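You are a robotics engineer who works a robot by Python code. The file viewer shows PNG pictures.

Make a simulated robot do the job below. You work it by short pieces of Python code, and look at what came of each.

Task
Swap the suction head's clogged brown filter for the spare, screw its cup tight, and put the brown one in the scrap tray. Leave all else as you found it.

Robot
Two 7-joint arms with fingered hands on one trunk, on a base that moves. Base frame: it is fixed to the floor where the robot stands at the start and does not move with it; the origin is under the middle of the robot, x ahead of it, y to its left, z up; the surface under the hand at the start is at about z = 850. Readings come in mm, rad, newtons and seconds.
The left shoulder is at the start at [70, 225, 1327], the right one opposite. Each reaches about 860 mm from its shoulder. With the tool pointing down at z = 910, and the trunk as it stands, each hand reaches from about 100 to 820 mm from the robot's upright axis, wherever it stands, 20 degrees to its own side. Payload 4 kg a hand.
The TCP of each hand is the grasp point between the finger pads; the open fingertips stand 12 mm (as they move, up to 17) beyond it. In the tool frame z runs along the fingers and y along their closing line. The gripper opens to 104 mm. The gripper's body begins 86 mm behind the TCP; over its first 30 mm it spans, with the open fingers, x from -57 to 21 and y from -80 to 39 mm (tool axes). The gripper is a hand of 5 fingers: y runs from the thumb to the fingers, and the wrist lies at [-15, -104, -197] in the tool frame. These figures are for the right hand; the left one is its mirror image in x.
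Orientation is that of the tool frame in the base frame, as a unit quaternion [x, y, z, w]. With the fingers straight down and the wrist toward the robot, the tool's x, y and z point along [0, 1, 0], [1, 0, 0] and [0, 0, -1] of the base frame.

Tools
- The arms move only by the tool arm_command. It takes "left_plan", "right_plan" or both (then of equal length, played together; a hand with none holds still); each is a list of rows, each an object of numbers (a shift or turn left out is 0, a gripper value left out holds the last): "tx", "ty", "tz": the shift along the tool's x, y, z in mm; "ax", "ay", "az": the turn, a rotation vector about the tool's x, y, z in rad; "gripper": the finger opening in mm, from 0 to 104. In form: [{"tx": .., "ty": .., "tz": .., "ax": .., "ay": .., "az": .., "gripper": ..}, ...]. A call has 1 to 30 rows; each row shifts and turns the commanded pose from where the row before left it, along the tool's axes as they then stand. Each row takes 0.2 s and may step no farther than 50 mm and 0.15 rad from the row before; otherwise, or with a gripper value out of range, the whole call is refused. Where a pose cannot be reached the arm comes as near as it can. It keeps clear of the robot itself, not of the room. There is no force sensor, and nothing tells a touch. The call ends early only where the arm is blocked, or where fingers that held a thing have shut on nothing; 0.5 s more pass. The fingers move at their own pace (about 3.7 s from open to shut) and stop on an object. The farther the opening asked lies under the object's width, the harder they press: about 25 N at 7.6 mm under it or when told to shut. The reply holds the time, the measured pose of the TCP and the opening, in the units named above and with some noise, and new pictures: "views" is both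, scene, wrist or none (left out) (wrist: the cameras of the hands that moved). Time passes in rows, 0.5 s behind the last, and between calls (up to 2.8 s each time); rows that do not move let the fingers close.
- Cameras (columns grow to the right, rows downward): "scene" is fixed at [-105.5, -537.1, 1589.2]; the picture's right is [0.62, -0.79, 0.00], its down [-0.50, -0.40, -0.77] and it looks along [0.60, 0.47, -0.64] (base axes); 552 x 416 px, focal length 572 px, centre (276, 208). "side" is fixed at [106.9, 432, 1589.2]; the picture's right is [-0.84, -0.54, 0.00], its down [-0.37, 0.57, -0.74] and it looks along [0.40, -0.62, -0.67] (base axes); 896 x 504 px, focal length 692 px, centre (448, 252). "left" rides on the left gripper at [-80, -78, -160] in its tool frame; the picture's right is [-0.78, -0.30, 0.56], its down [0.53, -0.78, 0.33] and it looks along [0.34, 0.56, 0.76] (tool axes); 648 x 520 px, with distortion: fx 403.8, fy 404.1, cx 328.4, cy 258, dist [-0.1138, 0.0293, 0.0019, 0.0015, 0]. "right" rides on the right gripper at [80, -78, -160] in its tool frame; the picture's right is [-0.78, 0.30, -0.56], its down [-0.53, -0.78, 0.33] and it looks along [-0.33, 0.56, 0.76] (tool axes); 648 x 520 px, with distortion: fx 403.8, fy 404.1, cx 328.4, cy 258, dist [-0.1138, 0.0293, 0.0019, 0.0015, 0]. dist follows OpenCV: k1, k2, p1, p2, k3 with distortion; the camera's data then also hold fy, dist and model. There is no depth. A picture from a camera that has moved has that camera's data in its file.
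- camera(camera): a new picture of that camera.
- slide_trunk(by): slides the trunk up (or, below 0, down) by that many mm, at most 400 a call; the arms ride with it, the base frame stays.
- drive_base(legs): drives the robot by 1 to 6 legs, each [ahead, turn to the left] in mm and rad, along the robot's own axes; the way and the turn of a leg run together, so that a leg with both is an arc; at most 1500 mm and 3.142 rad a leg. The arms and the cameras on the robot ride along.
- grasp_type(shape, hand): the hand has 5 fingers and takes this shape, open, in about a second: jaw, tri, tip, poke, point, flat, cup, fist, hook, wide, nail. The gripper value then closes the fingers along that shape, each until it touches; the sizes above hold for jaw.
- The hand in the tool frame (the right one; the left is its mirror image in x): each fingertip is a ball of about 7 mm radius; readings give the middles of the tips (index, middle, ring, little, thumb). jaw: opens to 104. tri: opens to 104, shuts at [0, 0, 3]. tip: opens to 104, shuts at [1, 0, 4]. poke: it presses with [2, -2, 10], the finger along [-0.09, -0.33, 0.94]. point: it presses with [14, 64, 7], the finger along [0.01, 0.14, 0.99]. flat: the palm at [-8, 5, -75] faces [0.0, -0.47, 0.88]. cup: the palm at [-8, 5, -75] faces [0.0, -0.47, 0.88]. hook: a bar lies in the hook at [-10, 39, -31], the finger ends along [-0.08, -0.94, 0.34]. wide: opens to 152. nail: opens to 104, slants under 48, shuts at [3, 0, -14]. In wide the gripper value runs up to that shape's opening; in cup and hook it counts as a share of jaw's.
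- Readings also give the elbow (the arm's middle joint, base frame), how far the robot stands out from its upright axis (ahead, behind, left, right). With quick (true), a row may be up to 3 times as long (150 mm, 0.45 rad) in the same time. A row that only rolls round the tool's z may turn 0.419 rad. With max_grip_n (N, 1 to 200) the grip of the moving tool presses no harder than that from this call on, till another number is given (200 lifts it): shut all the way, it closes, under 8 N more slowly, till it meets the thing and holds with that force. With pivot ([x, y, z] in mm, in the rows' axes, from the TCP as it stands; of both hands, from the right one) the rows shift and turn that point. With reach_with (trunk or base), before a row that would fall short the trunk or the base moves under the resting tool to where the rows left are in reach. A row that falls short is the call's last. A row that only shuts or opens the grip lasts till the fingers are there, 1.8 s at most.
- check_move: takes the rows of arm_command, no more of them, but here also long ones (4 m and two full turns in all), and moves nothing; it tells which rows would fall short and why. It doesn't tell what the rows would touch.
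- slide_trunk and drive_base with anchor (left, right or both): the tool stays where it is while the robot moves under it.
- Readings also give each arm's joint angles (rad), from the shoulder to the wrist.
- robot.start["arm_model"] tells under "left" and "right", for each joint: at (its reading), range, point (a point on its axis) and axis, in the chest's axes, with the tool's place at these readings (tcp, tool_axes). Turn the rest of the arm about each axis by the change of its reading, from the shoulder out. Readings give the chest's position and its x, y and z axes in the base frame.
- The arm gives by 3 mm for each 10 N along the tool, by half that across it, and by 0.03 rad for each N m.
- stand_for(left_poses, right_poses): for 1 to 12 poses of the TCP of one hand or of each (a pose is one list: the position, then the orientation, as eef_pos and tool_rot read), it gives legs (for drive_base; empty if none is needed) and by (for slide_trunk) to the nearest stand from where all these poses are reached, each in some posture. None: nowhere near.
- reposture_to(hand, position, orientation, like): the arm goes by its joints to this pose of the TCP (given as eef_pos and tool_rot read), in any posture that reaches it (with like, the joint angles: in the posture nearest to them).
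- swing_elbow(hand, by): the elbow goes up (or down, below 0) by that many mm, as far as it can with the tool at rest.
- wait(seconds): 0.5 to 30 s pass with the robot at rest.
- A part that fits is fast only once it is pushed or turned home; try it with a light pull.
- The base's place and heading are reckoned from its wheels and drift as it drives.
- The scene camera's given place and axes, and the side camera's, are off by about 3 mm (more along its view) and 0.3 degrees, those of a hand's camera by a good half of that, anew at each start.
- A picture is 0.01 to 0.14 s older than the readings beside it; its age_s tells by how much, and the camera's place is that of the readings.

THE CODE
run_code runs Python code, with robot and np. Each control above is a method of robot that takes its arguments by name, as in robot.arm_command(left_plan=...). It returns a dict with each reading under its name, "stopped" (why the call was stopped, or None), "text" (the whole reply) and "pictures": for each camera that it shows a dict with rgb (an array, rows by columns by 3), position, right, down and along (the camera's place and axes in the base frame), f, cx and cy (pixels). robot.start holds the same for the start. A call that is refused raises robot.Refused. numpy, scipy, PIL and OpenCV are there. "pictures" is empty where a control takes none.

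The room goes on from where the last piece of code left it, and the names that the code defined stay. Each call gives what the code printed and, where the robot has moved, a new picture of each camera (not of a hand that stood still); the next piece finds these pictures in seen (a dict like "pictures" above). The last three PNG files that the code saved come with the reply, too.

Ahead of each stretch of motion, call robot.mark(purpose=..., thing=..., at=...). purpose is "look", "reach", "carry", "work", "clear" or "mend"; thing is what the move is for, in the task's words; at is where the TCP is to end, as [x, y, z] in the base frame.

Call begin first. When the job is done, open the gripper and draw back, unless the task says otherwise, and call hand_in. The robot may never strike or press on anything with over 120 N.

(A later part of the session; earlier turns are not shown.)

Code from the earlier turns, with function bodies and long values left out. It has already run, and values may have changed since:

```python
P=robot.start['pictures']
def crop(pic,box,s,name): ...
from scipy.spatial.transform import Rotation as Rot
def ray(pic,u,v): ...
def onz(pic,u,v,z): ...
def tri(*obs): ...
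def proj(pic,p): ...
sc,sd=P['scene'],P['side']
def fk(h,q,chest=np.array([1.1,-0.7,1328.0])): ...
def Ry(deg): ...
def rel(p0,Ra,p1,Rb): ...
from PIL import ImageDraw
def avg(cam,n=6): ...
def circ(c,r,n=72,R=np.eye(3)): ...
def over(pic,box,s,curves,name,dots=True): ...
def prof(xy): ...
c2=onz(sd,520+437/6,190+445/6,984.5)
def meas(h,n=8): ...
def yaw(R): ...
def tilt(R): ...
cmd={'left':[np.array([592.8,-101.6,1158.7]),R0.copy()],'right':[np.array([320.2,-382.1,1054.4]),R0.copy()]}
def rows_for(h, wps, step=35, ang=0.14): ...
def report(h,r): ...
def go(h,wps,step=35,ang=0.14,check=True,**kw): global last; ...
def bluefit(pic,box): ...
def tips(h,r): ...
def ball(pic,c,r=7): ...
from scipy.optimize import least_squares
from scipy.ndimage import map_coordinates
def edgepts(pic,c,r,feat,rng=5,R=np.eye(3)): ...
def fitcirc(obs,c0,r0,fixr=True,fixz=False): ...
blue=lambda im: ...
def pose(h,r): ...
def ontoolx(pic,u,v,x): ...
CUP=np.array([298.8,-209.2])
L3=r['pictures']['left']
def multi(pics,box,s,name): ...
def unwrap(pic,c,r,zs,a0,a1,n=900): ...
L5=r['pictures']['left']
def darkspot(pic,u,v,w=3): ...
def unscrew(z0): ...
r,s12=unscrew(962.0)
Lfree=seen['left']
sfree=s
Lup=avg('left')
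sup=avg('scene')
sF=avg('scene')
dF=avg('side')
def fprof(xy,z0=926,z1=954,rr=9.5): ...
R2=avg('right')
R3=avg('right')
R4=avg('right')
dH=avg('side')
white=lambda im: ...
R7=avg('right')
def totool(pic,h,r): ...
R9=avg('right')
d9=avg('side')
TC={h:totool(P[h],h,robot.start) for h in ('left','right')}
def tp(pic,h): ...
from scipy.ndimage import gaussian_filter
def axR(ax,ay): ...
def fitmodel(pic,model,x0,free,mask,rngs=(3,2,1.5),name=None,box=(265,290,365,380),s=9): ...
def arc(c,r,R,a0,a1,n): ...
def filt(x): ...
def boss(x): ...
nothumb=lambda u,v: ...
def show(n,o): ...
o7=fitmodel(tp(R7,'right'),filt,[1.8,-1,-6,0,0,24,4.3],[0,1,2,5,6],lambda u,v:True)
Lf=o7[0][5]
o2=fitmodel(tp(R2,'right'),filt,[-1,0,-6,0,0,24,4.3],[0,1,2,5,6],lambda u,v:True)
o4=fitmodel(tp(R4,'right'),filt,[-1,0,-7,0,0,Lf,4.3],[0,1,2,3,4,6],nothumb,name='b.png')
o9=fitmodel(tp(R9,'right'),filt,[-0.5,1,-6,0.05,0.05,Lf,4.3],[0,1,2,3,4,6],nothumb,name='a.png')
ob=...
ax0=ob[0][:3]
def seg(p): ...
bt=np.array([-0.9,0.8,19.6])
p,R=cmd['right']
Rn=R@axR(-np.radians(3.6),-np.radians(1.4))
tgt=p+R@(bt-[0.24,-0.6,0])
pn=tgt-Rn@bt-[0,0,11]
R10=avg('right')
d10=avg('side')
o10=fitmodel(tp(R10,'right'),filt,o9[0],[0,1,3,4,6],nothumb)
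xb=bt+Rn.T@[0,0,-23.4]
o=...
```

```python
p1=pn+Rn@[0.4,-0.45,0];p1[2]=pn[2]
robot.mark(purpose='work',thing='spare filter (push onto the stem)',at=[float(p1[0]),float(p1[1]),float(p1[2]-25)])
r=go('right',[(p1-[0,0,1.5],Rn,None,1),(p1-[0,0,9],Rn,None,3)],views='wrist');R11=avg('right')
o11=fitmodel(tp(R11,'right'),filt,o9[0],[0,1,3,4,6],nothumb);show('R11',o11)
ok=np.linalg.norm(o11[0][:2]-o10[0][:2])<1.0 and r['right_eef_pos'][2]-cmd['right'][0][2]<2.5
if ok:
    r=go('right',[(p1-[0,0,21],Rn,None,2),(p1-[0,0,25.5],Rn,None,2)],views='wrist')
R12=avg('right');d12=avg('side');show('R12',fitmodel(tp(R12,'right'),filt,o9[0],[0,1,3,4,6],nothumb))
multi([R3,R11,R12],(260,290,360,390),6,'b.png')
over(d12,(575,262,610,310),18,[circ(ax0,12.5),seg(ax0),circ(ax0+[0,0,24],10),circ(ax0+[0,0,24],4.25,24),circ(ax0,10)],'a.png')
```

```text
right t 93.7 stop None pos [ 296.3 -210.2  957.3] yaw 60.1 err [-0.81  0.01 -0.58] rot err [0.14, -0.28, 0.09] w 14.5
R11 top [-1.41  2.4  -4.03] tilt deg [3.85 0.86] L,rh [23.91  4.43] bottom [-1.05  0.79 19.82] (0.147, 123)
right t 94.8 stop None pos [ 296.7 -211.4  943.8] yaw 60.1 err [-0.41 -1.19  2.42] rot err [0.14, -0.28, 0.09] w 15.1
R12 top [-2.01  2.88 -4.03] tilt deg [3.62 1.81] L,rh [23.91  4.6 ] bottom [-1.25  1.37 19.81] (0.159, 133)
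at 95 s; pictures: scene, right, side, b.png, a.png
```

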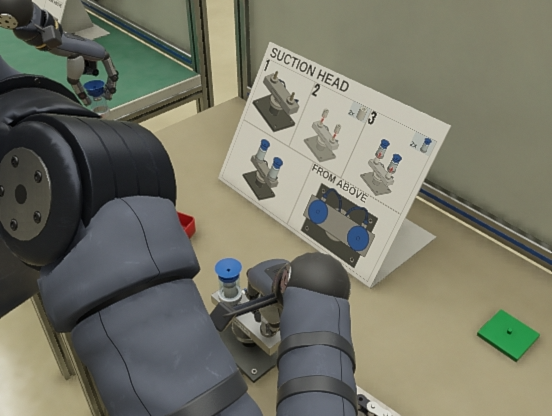

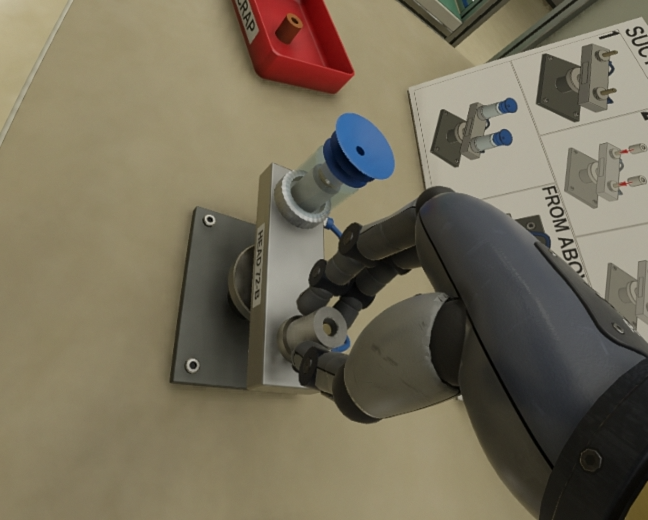

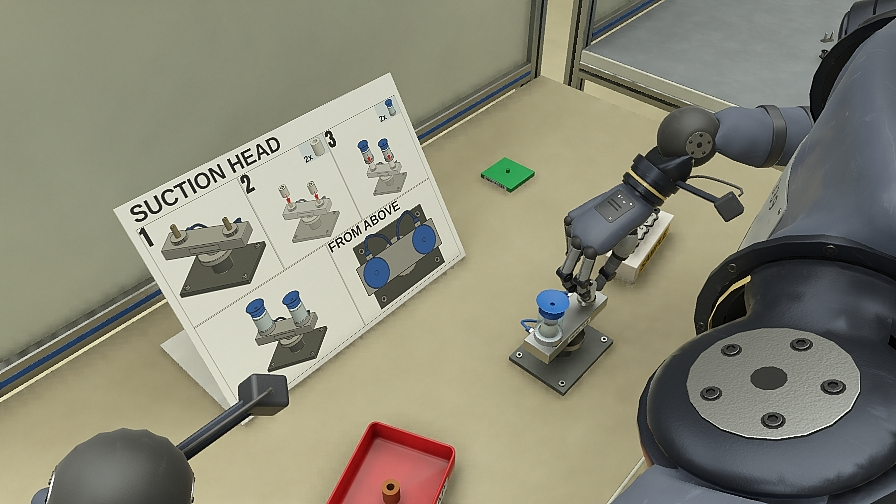

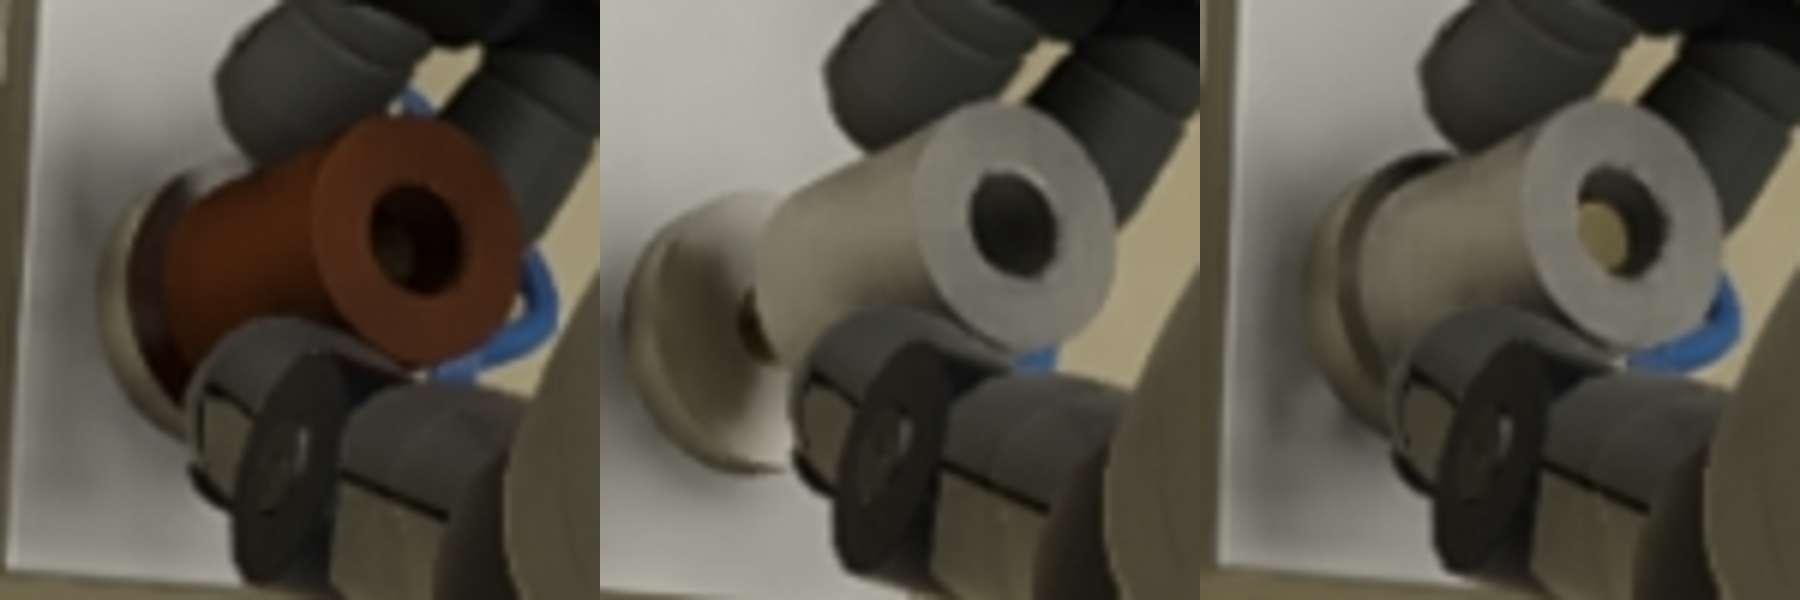

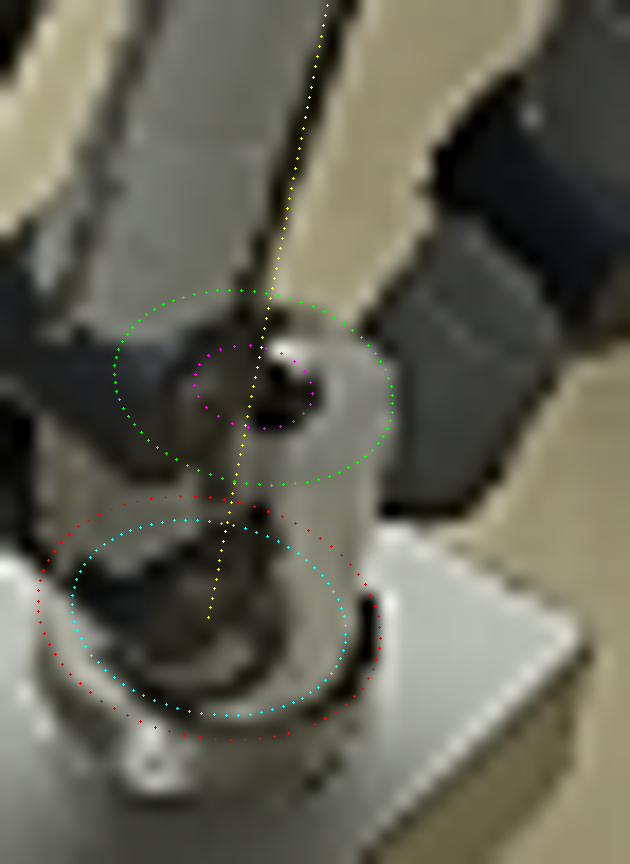

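```python
RB=[328,-388,1042]
robot.mark(purpose='clear',thing='spare filter',at=RB)
pz=p1-[0,0,24]
r=go('right',[(pz,Rn,36,1),(pz,Rn,36,1),(pz+[0,0,15],Rn,None,1),([300,-214,980],Ry(60),None,1),([318,-250,1000],Ry(50),None),([345,-335,1025],Ry(26),None),(RB,Ry(4),None)],views='wrist')
print(r['right_elbow'])
s13=avg('scene');d13=avg('side');Lp=avg('left')
multi([dF,d13],(565,268,615,318),14,'a.png');multi([sF,s13],(245,300,295,350),14,'b.png');multi([L5,Lup,Lp],(260,260,410,410),4,'c.png')
```

```text
right t 97.6 stop None pos [ 328.3 -386.9 1040.9] yaw 3.8 err [ 0.3  1.1 -1.1] rot err [0.24, 0.09, -0.19] w 37.7
[-58.5, -462.7, 1138.5]
at 98 s; pictures: scene, right, side, a.png, b.png, c.png
```

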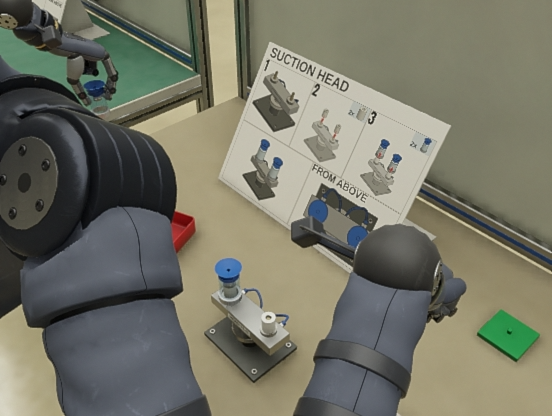

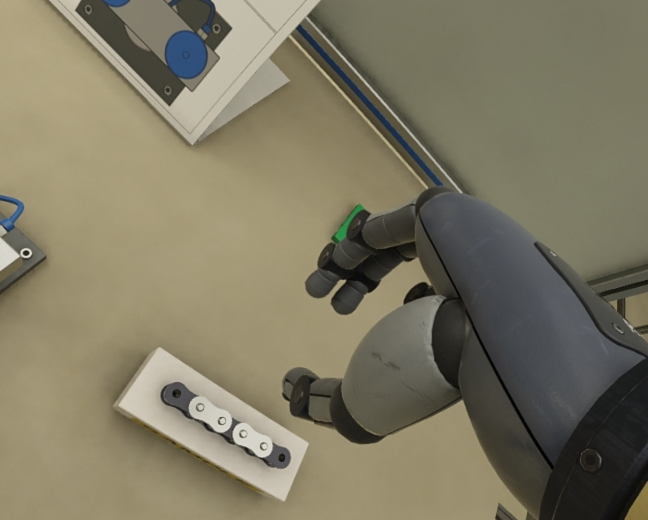

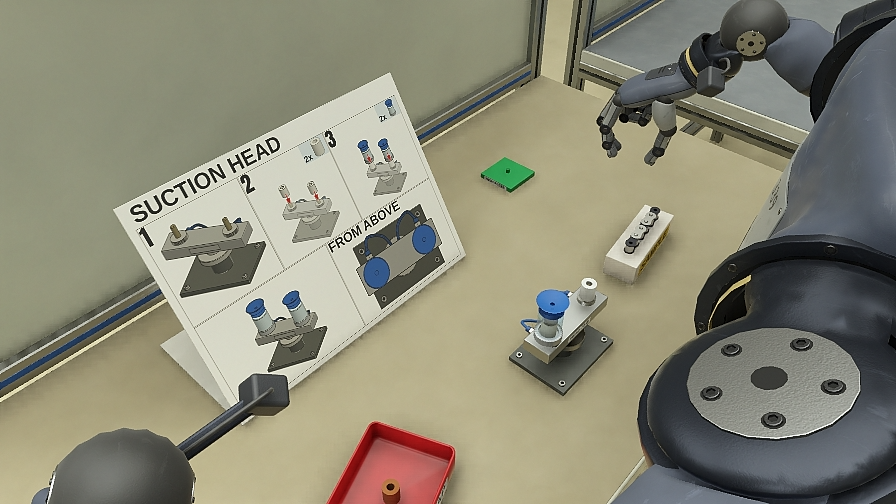

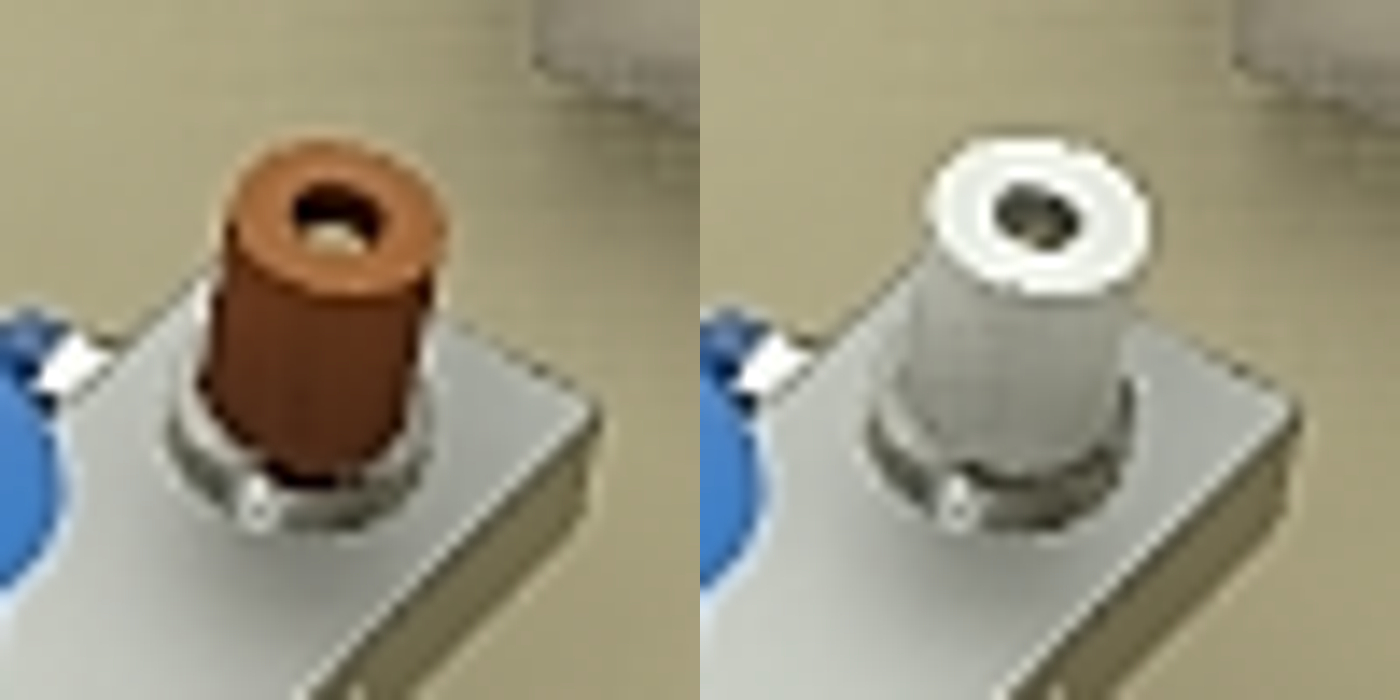

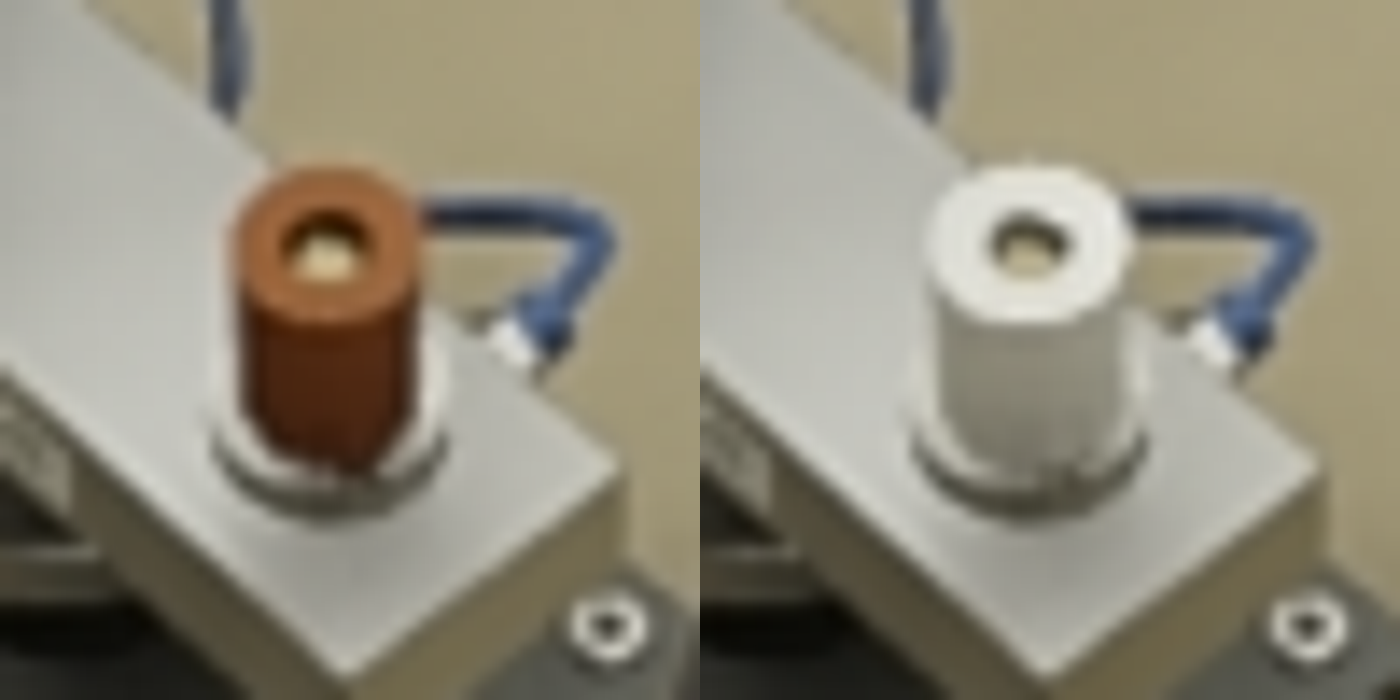

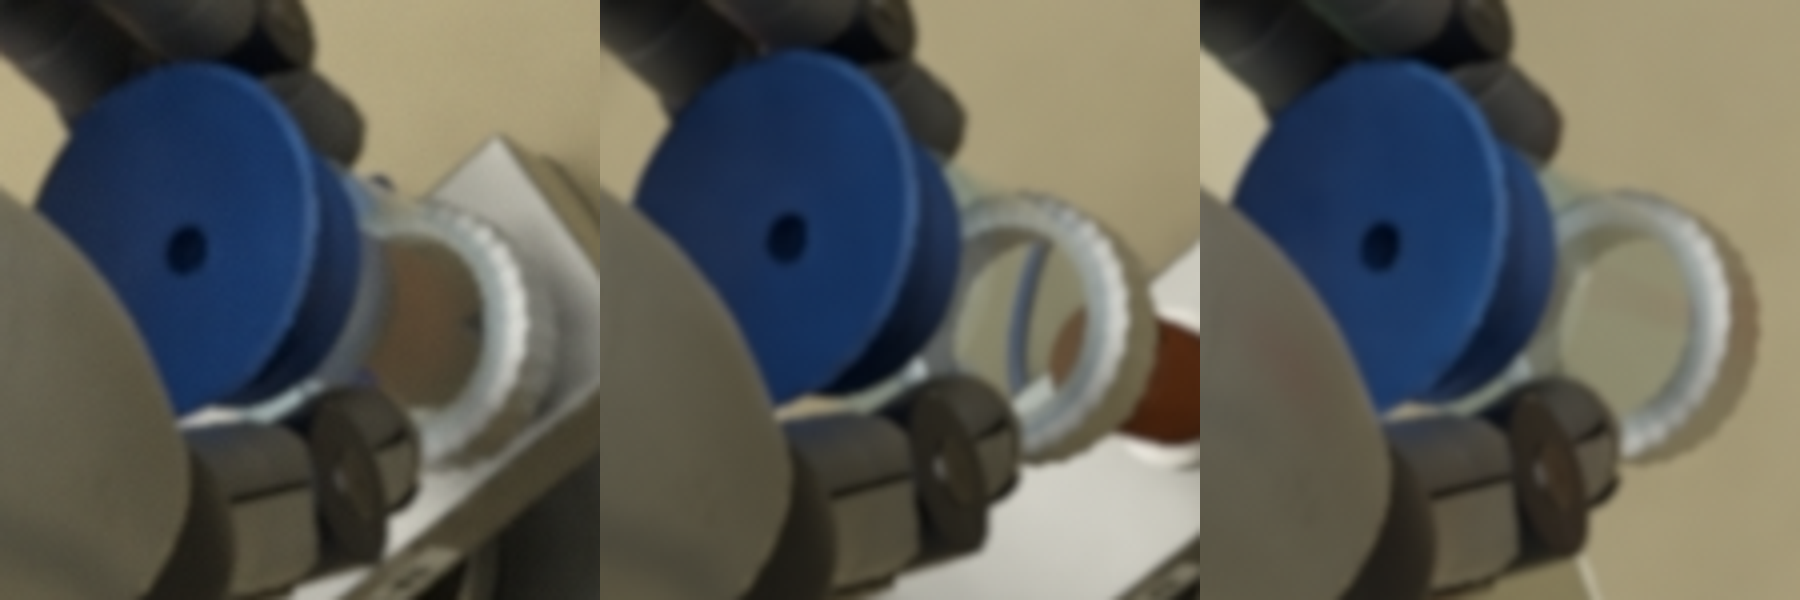

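```python
robot.mark(purpose='carry',thing='cup back over the new filter',at=[*CUP,963])
r=go('left',[([410,0,1055],Ry(-20),None,9),([335,-180,1055],Ry(-20),None,5),([308,-205,1040],Ry(-20),None,1),([*CUP,1012],Ry(-20),None,2)],views='both')
La=avg('left');sa=avg('scene');print(r['left_elbow'],[l for l in r['text'].split('\n') if 'allow' in l])
multi([Lup,La],(260,260,440,410),5,'a.png');multi([sup,sa],(235,255,305,350),10,'b.png')
print(darkspot(Lup,306,320,10),darkspot(La,306,320,10),darkspot(sup,268,277),darkspot(sa,268,277))
```

```text
left t 101.5 stop None pos [ 300.6 -208.  1011.7] yaw -20.4 err [ 1.8  1.2 -0.3] rot err [-0.09, -0.07, -0.36] w 24.5
[340.1, 118.2, 1163.8] ["left joints allow a turn about the tool's z of: [2.618, 0.0]"]
(np.float64(306.64), np.float64(319.41)) (np.float64(304.44), np.float64(321.39)) (np.float64(268.83), np.float64(277.61)) (np.float64(268.23), np.float64(276.18))
at 102 s; pictures: scene, left, side, a.png, b.png
```

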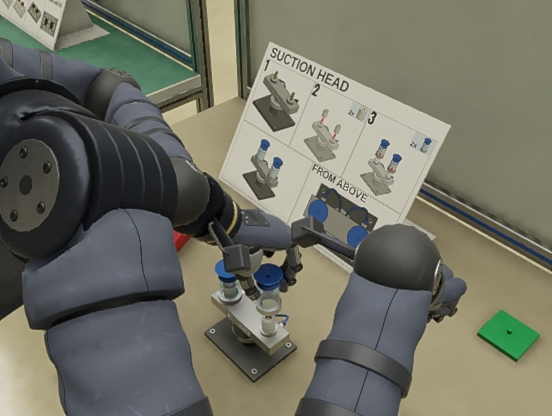

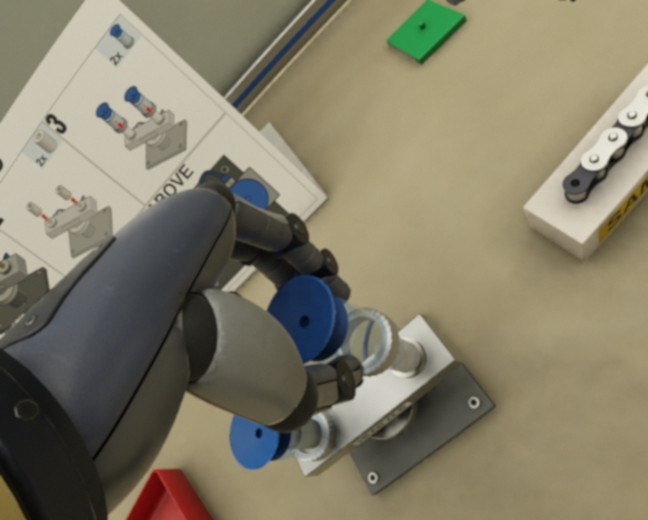

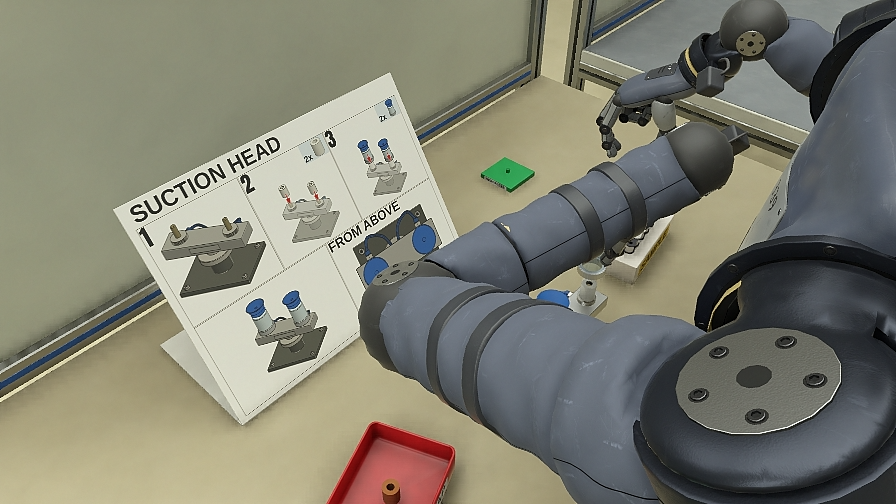

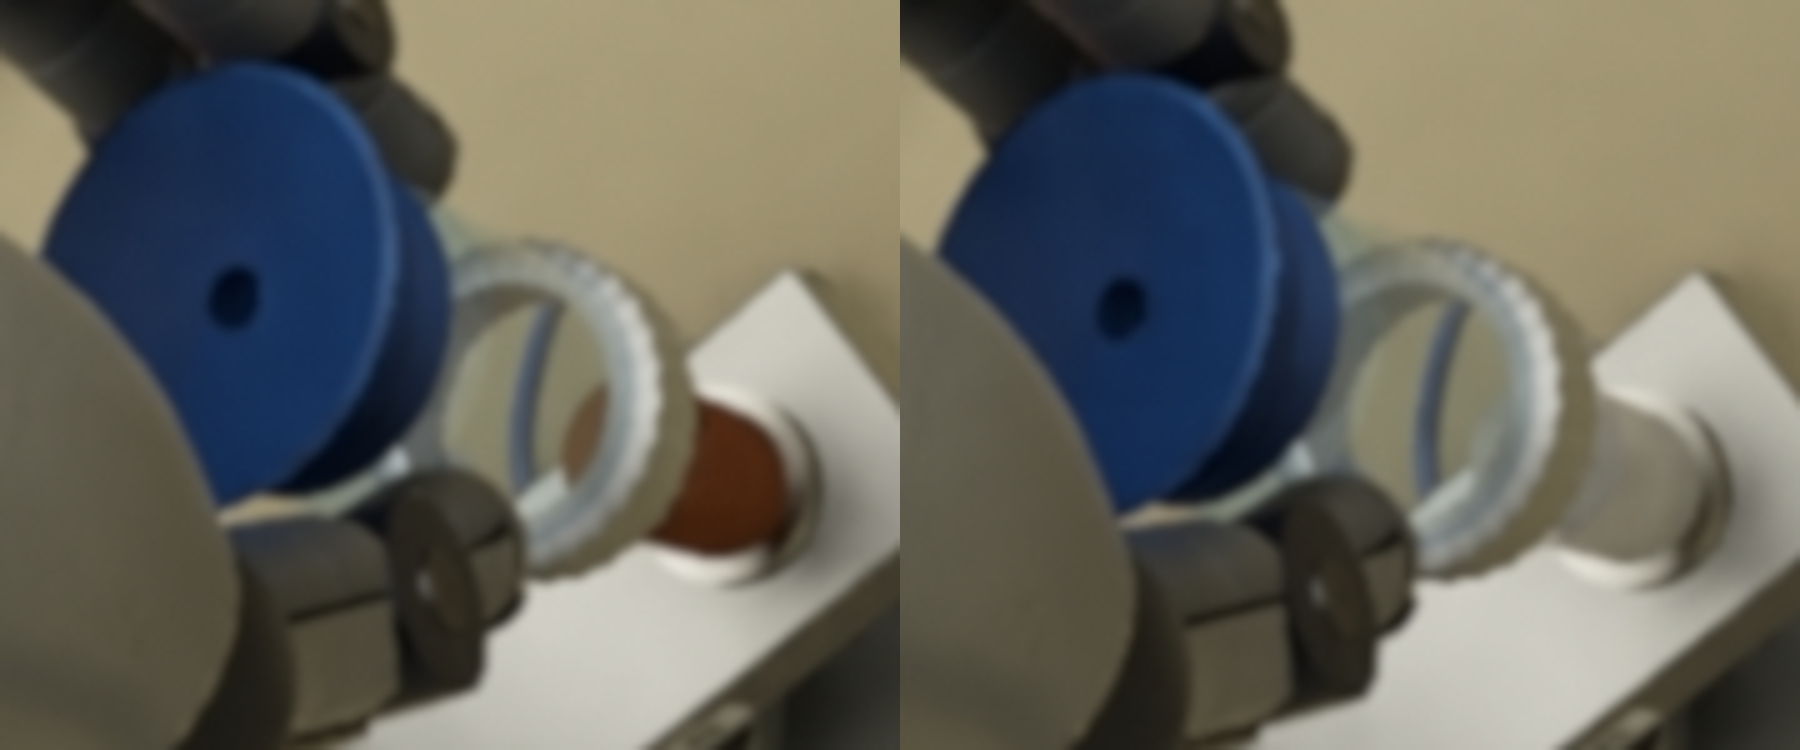

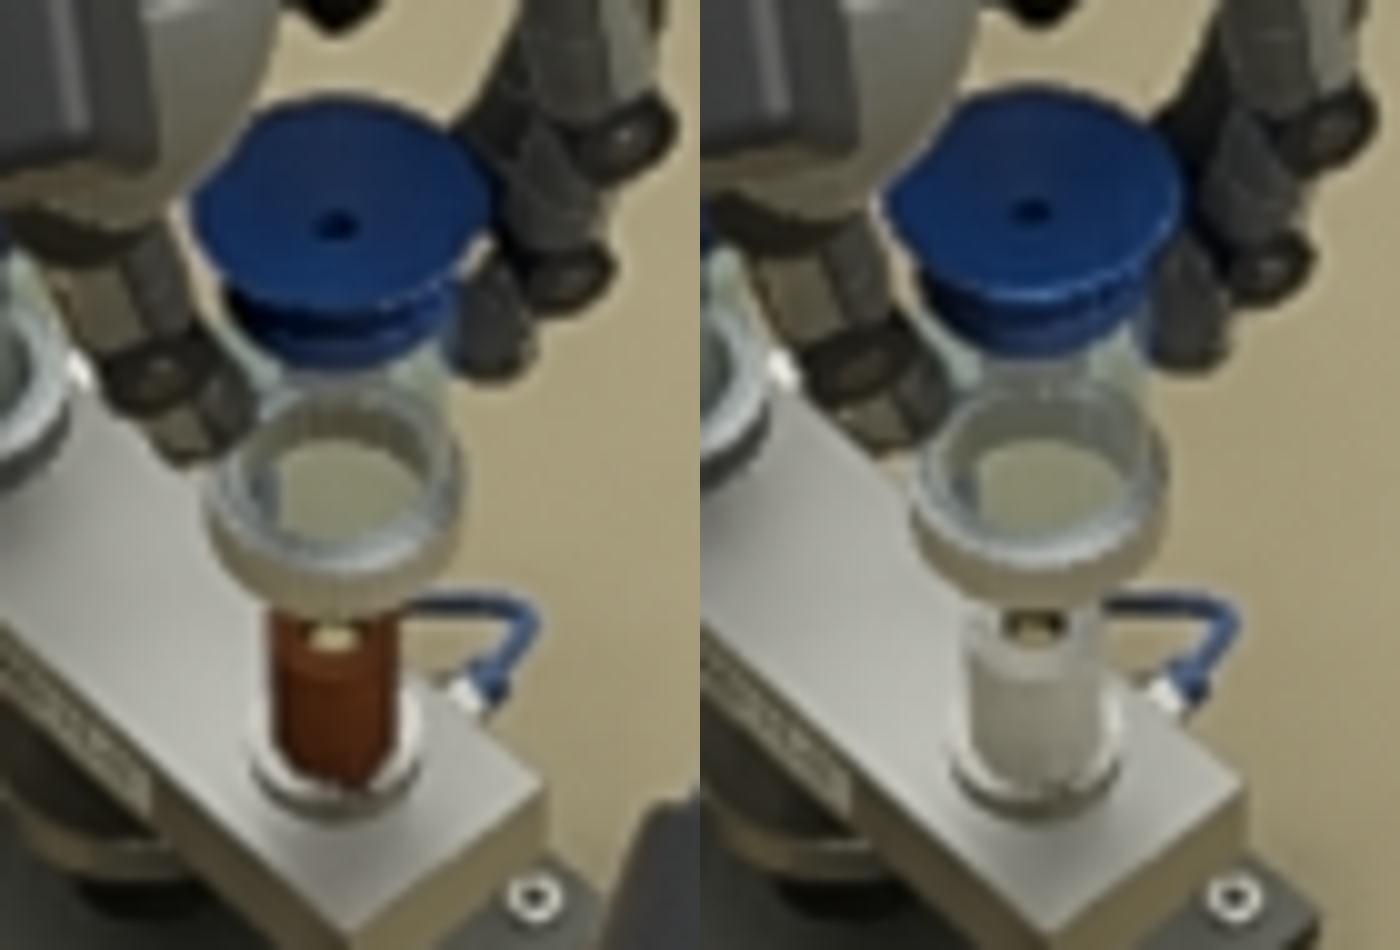

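```python
C2=CUP+[-0.8,-0.4]
r=go('left',[([*C2,1000],Ry(-20),None,1),([*C2,967.5],Ry(-20),None,5)],views='both')
Lb=avg('left');sb=avg('scene');db=avg('side')
multi([L5,Lfree,Lb],(280,270,440,400),4,'a.png');multi([s12,sfree,sb],(243,280,293,350),10,'b.png')
print(darkspot(Lb,306,320,10),darkspot(sfree,269,298),darkspot(sb,268,299))
over(db,(570,245,615,310),14,[circ(ax0+[0,0,930+9-925.5],17.5),seg(ax0),circ(ax0+[0,0,920+9-925.5],17.5),circ(ax0+[0,0,984.5+9-925.5],20)],'c.png')
```

```text
left t 103.2 stop None pos [ 298.3 -209.1  967.3] yaw -20.4 err [ 0.3  0.5 -0.2] rot err [-0.09, -0.07, -0.36] w 24.5
(np.float64(304.02), np.float64(321.39)) (np.float64(269.41), np.float64(298.41)) (np.float64(268.06), np.float64(298.78))
at 103 s; pictures: scene, left, side, a.png, b.png, c.png
```

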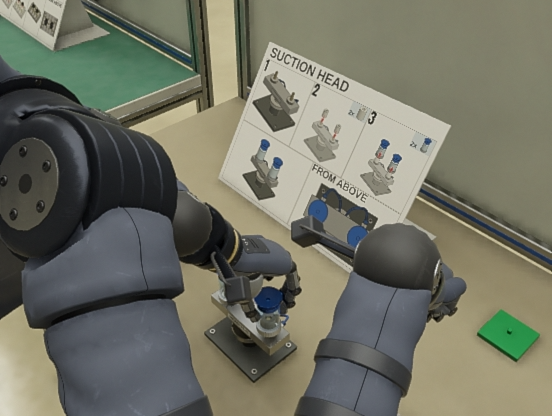

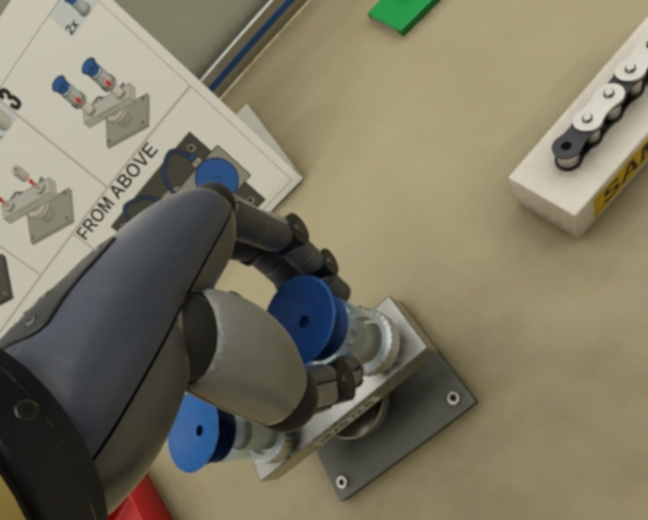

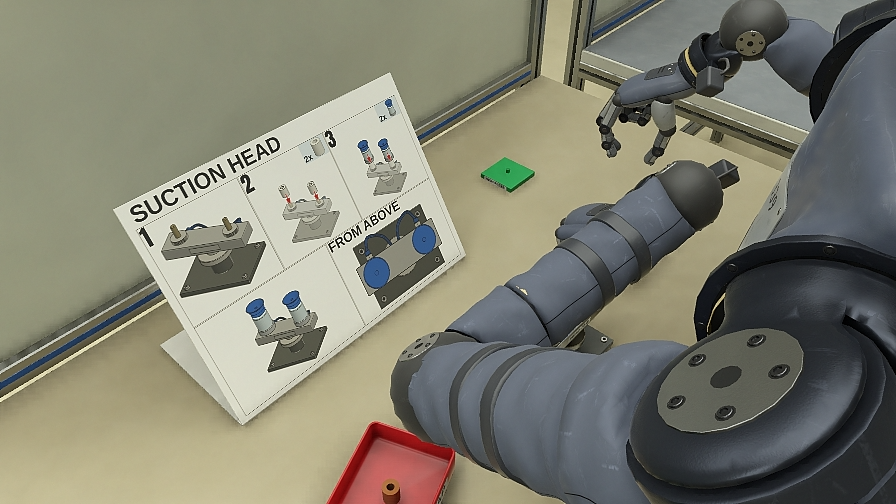

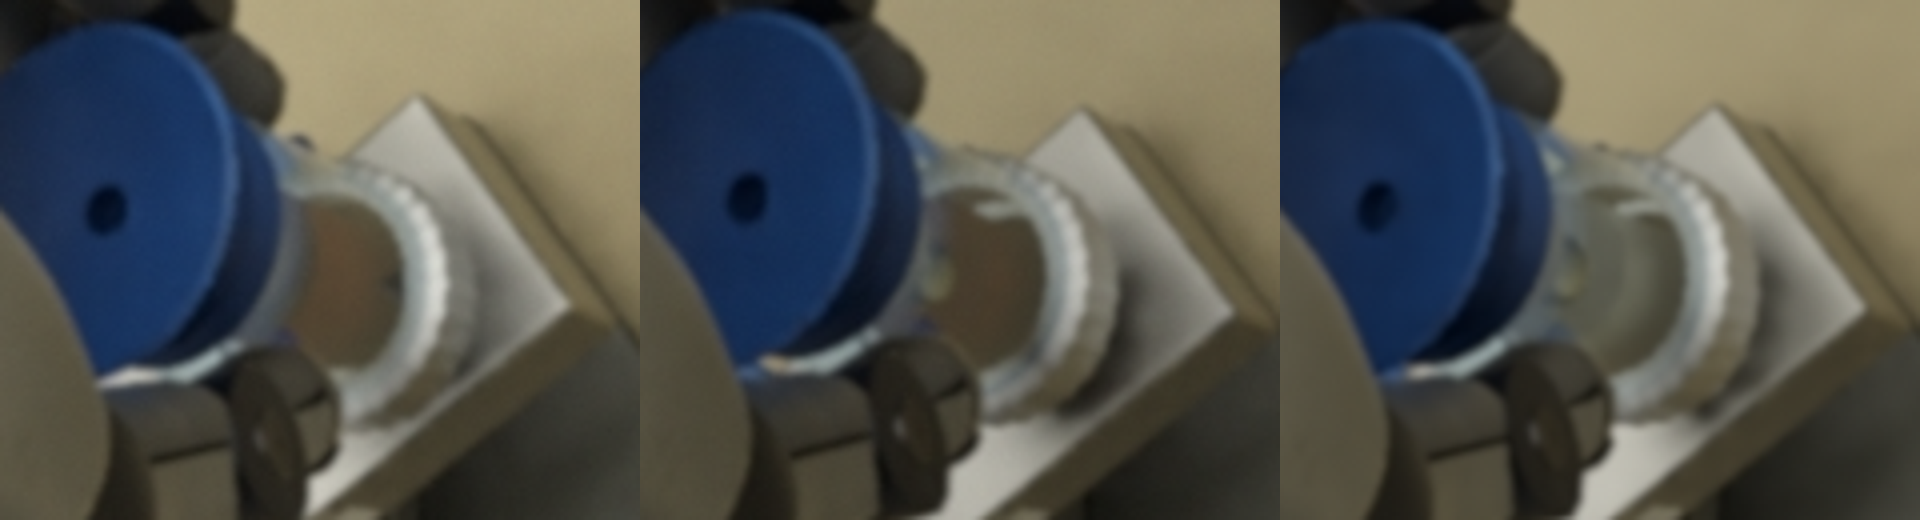

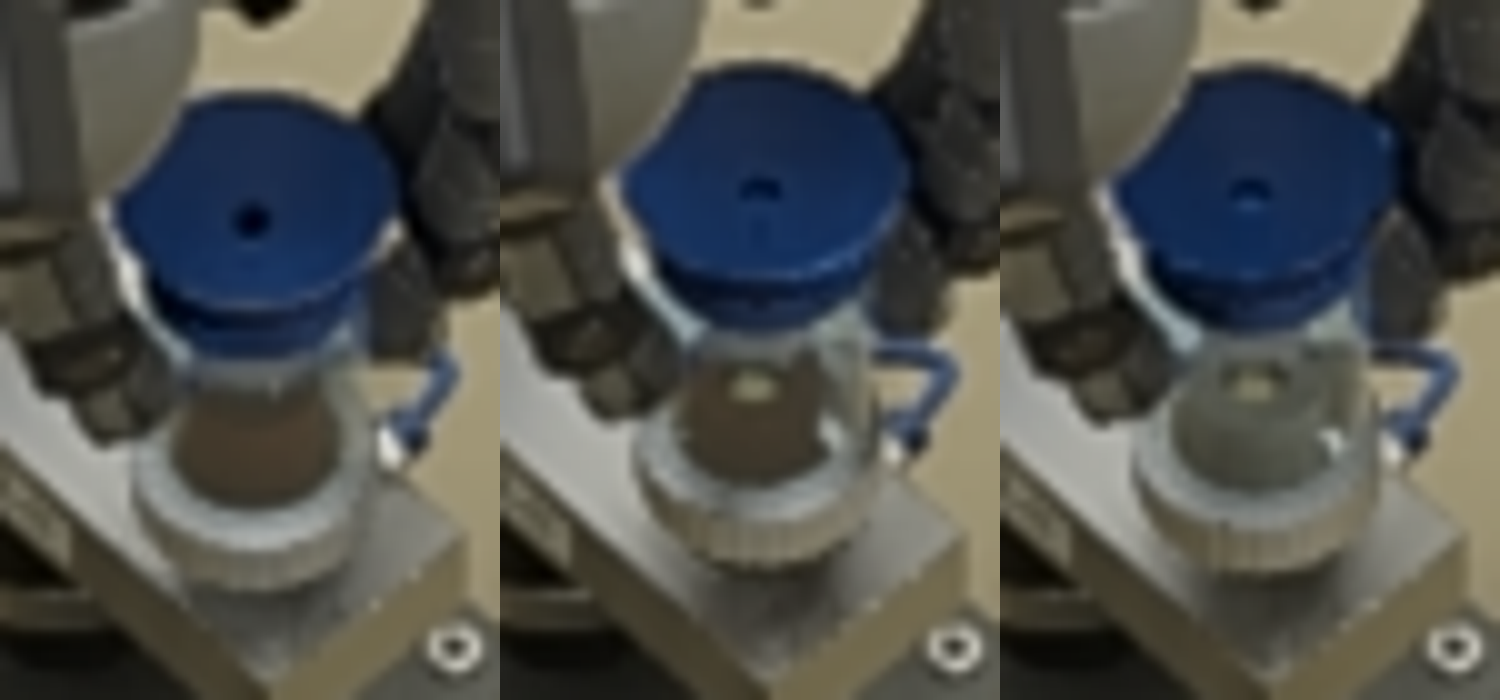

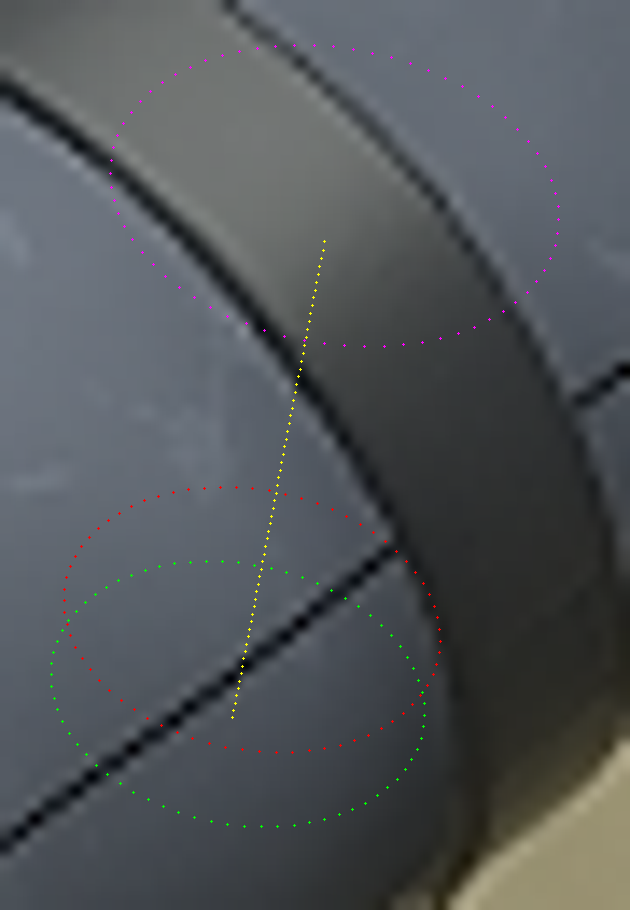

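```python
C2=CUP+[-0.4,-0.3]
robot.mark(purpose='work',thing='cup (screw tight)',at=[*C2,959])
r=go('left',[([*C2,961],Ry(-20),None,2)],views='both');sc_=avg('scene');print(darkspot(sc_,268,301),darkspot(r['pictures']['left'],306,320,10))
assert darkspot(sc_,268,301)[1]>300.3
r=go('left',[([*C2,960.3],Ry(-160),None,17)],views='both');print(r['left_fingertips'],r['left_elbow'])
Lc=avg('left');dc=avg('side');sc2=avg('scene');print(darkspot(Lc,306,320,10))
print(darkspot(sd,592,267),darkspot(dc,592,264),proj(sd,[300,-206,981])-proj(sd,[300,-206,980]))
multi([sd,dc],(562,245,622,315),10,'b.png');multi([L3,Lc],(280,270,440,400),5,'a.png')
```

```text
left t 104.0 stop None pos [ 298.4 -209.7  962.5] yaw -20.4 err [-0.  -0.2  1.5] rot err [-0.25, -0.04, -0.36] w 24.5
(np.float64(268.17), np.float64(301.44)) (np.float64(304.48), np.float64(321.41))
left t 107.9 stop None pos [ 298.5 -208.4  962.2] yaw -160.4 err [0.1 1.1 1.9] rot err [-0.51, 0.08, -0.37] w 24.6
[[-6.9, 18.0, 2.8], [9.4, 19.6, 2.7], [24.5, -4.9, -65.7], [36.6, -5.1, -70.4], [1.9, -21.0, 3.0]] [347.5, 118.8, 1178.3]
(np.float64(305.1), np.float64(321.61))
(np.float64(592.26), np.float64(267.29)) (np.float64(592.38), np.float64(265.03)) [[ 0.11 -0.57]]
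at 108 s; pictures: scene, left, side, b.png, a.png
```

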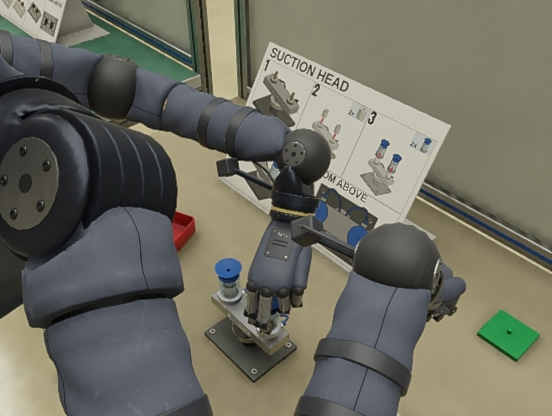

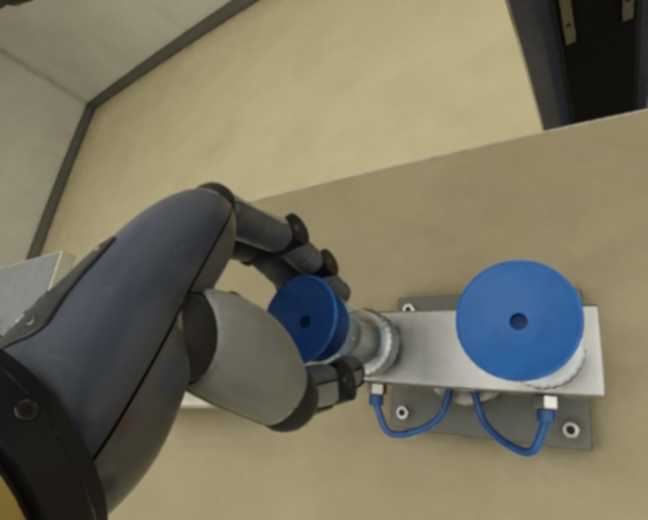

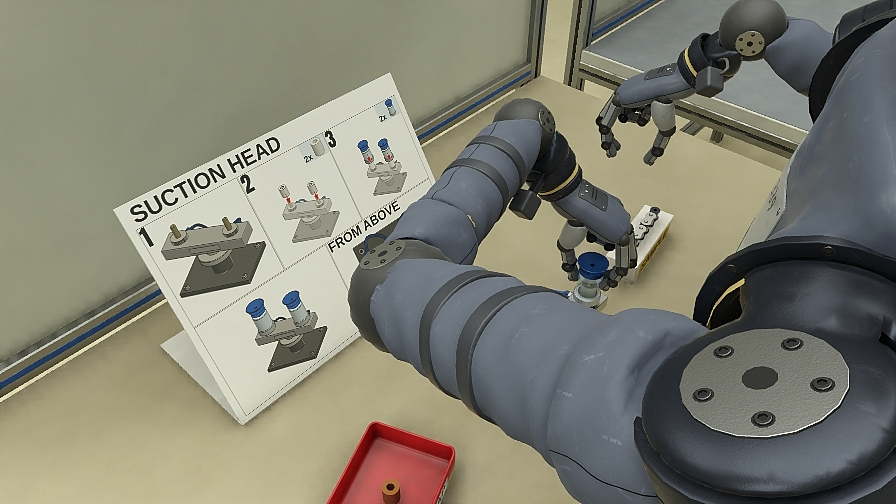

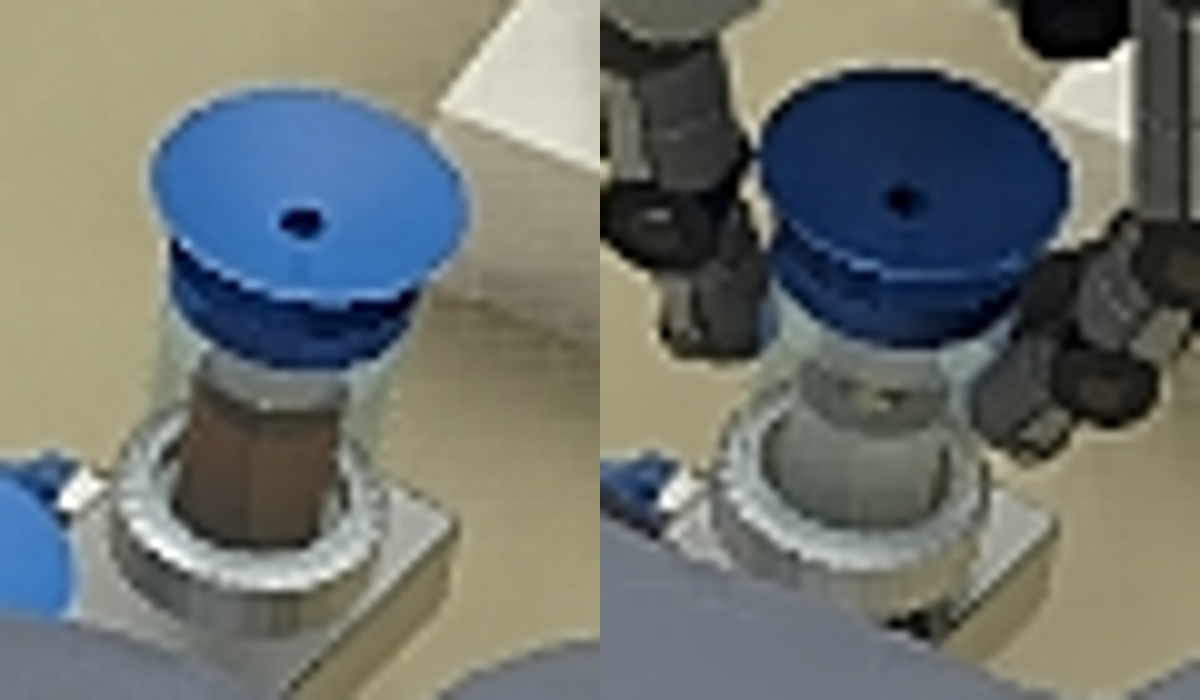

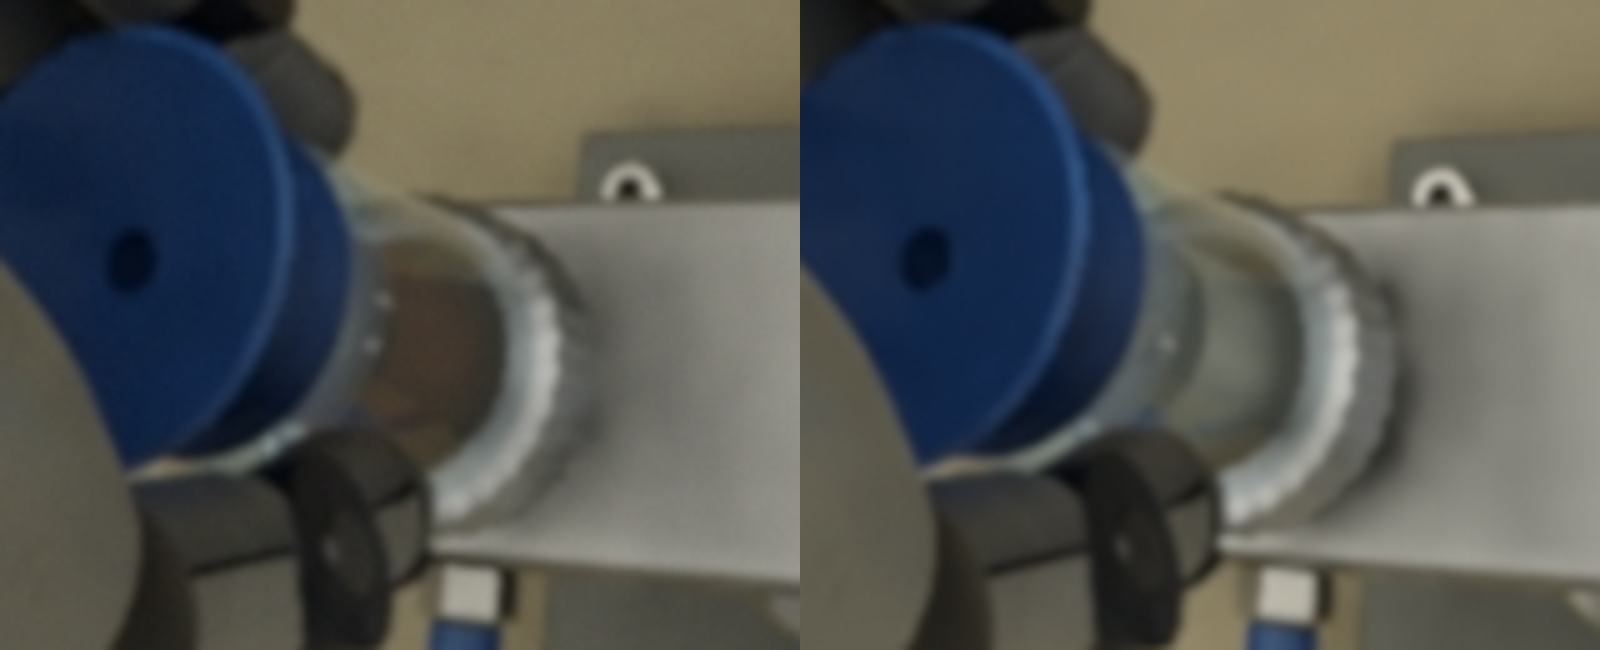

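```python
C2=CUP+[-0.2,-0.3]
def height():
    d=avg('side');u,v=darkspot(d,592,266);u,v=darkspot(d,u,v);return d,(267.29-v)/0.57,u
def screw(z0,end=-160,n=14,g=19):
    r=go('left',[([*C2,z0],cmd['left'][1],44,1),([*C2,z0],cmd['left'][1],44,1),([*C2,z0],Ry(-20),None,11),([*C2,z0],Ry(-20),g,1),([*C2,z0],Ry(-20),g,1),([*C2,z0-1.2],Ry(end),None,n)],views='wrist')
    d,h,u=height();print(r['left_fingertips'],'h %.2f'%h,u,darkspot(r['pictures']['left'],306,322,10),r['left_elbow'])
    multi([sd,d],(562,245,622,315),10,'b.png');return r,h
r,h=screw(962.3)
```

```text
left t 114.8 stop None pos [ 300.3 -209.4  962.8] yaw -160.2 err [1.7 0.1 1.7] rot err [-0.16, -0.03, -0.21] w 24.8
[[-9.4, 19.0, 4.0], [9.4, 19.6, 2.7], [25.0, -4.2, -65.1], [36.4, -5.7, -69.9], [-0.5, -20.1, 1.3]] h 3.30 592.57 (np.float64(306.64), np.float64(319.89)) [353.1, 118.5, 1187.4]
at 115 s; pictures: scene, side, b.png
```

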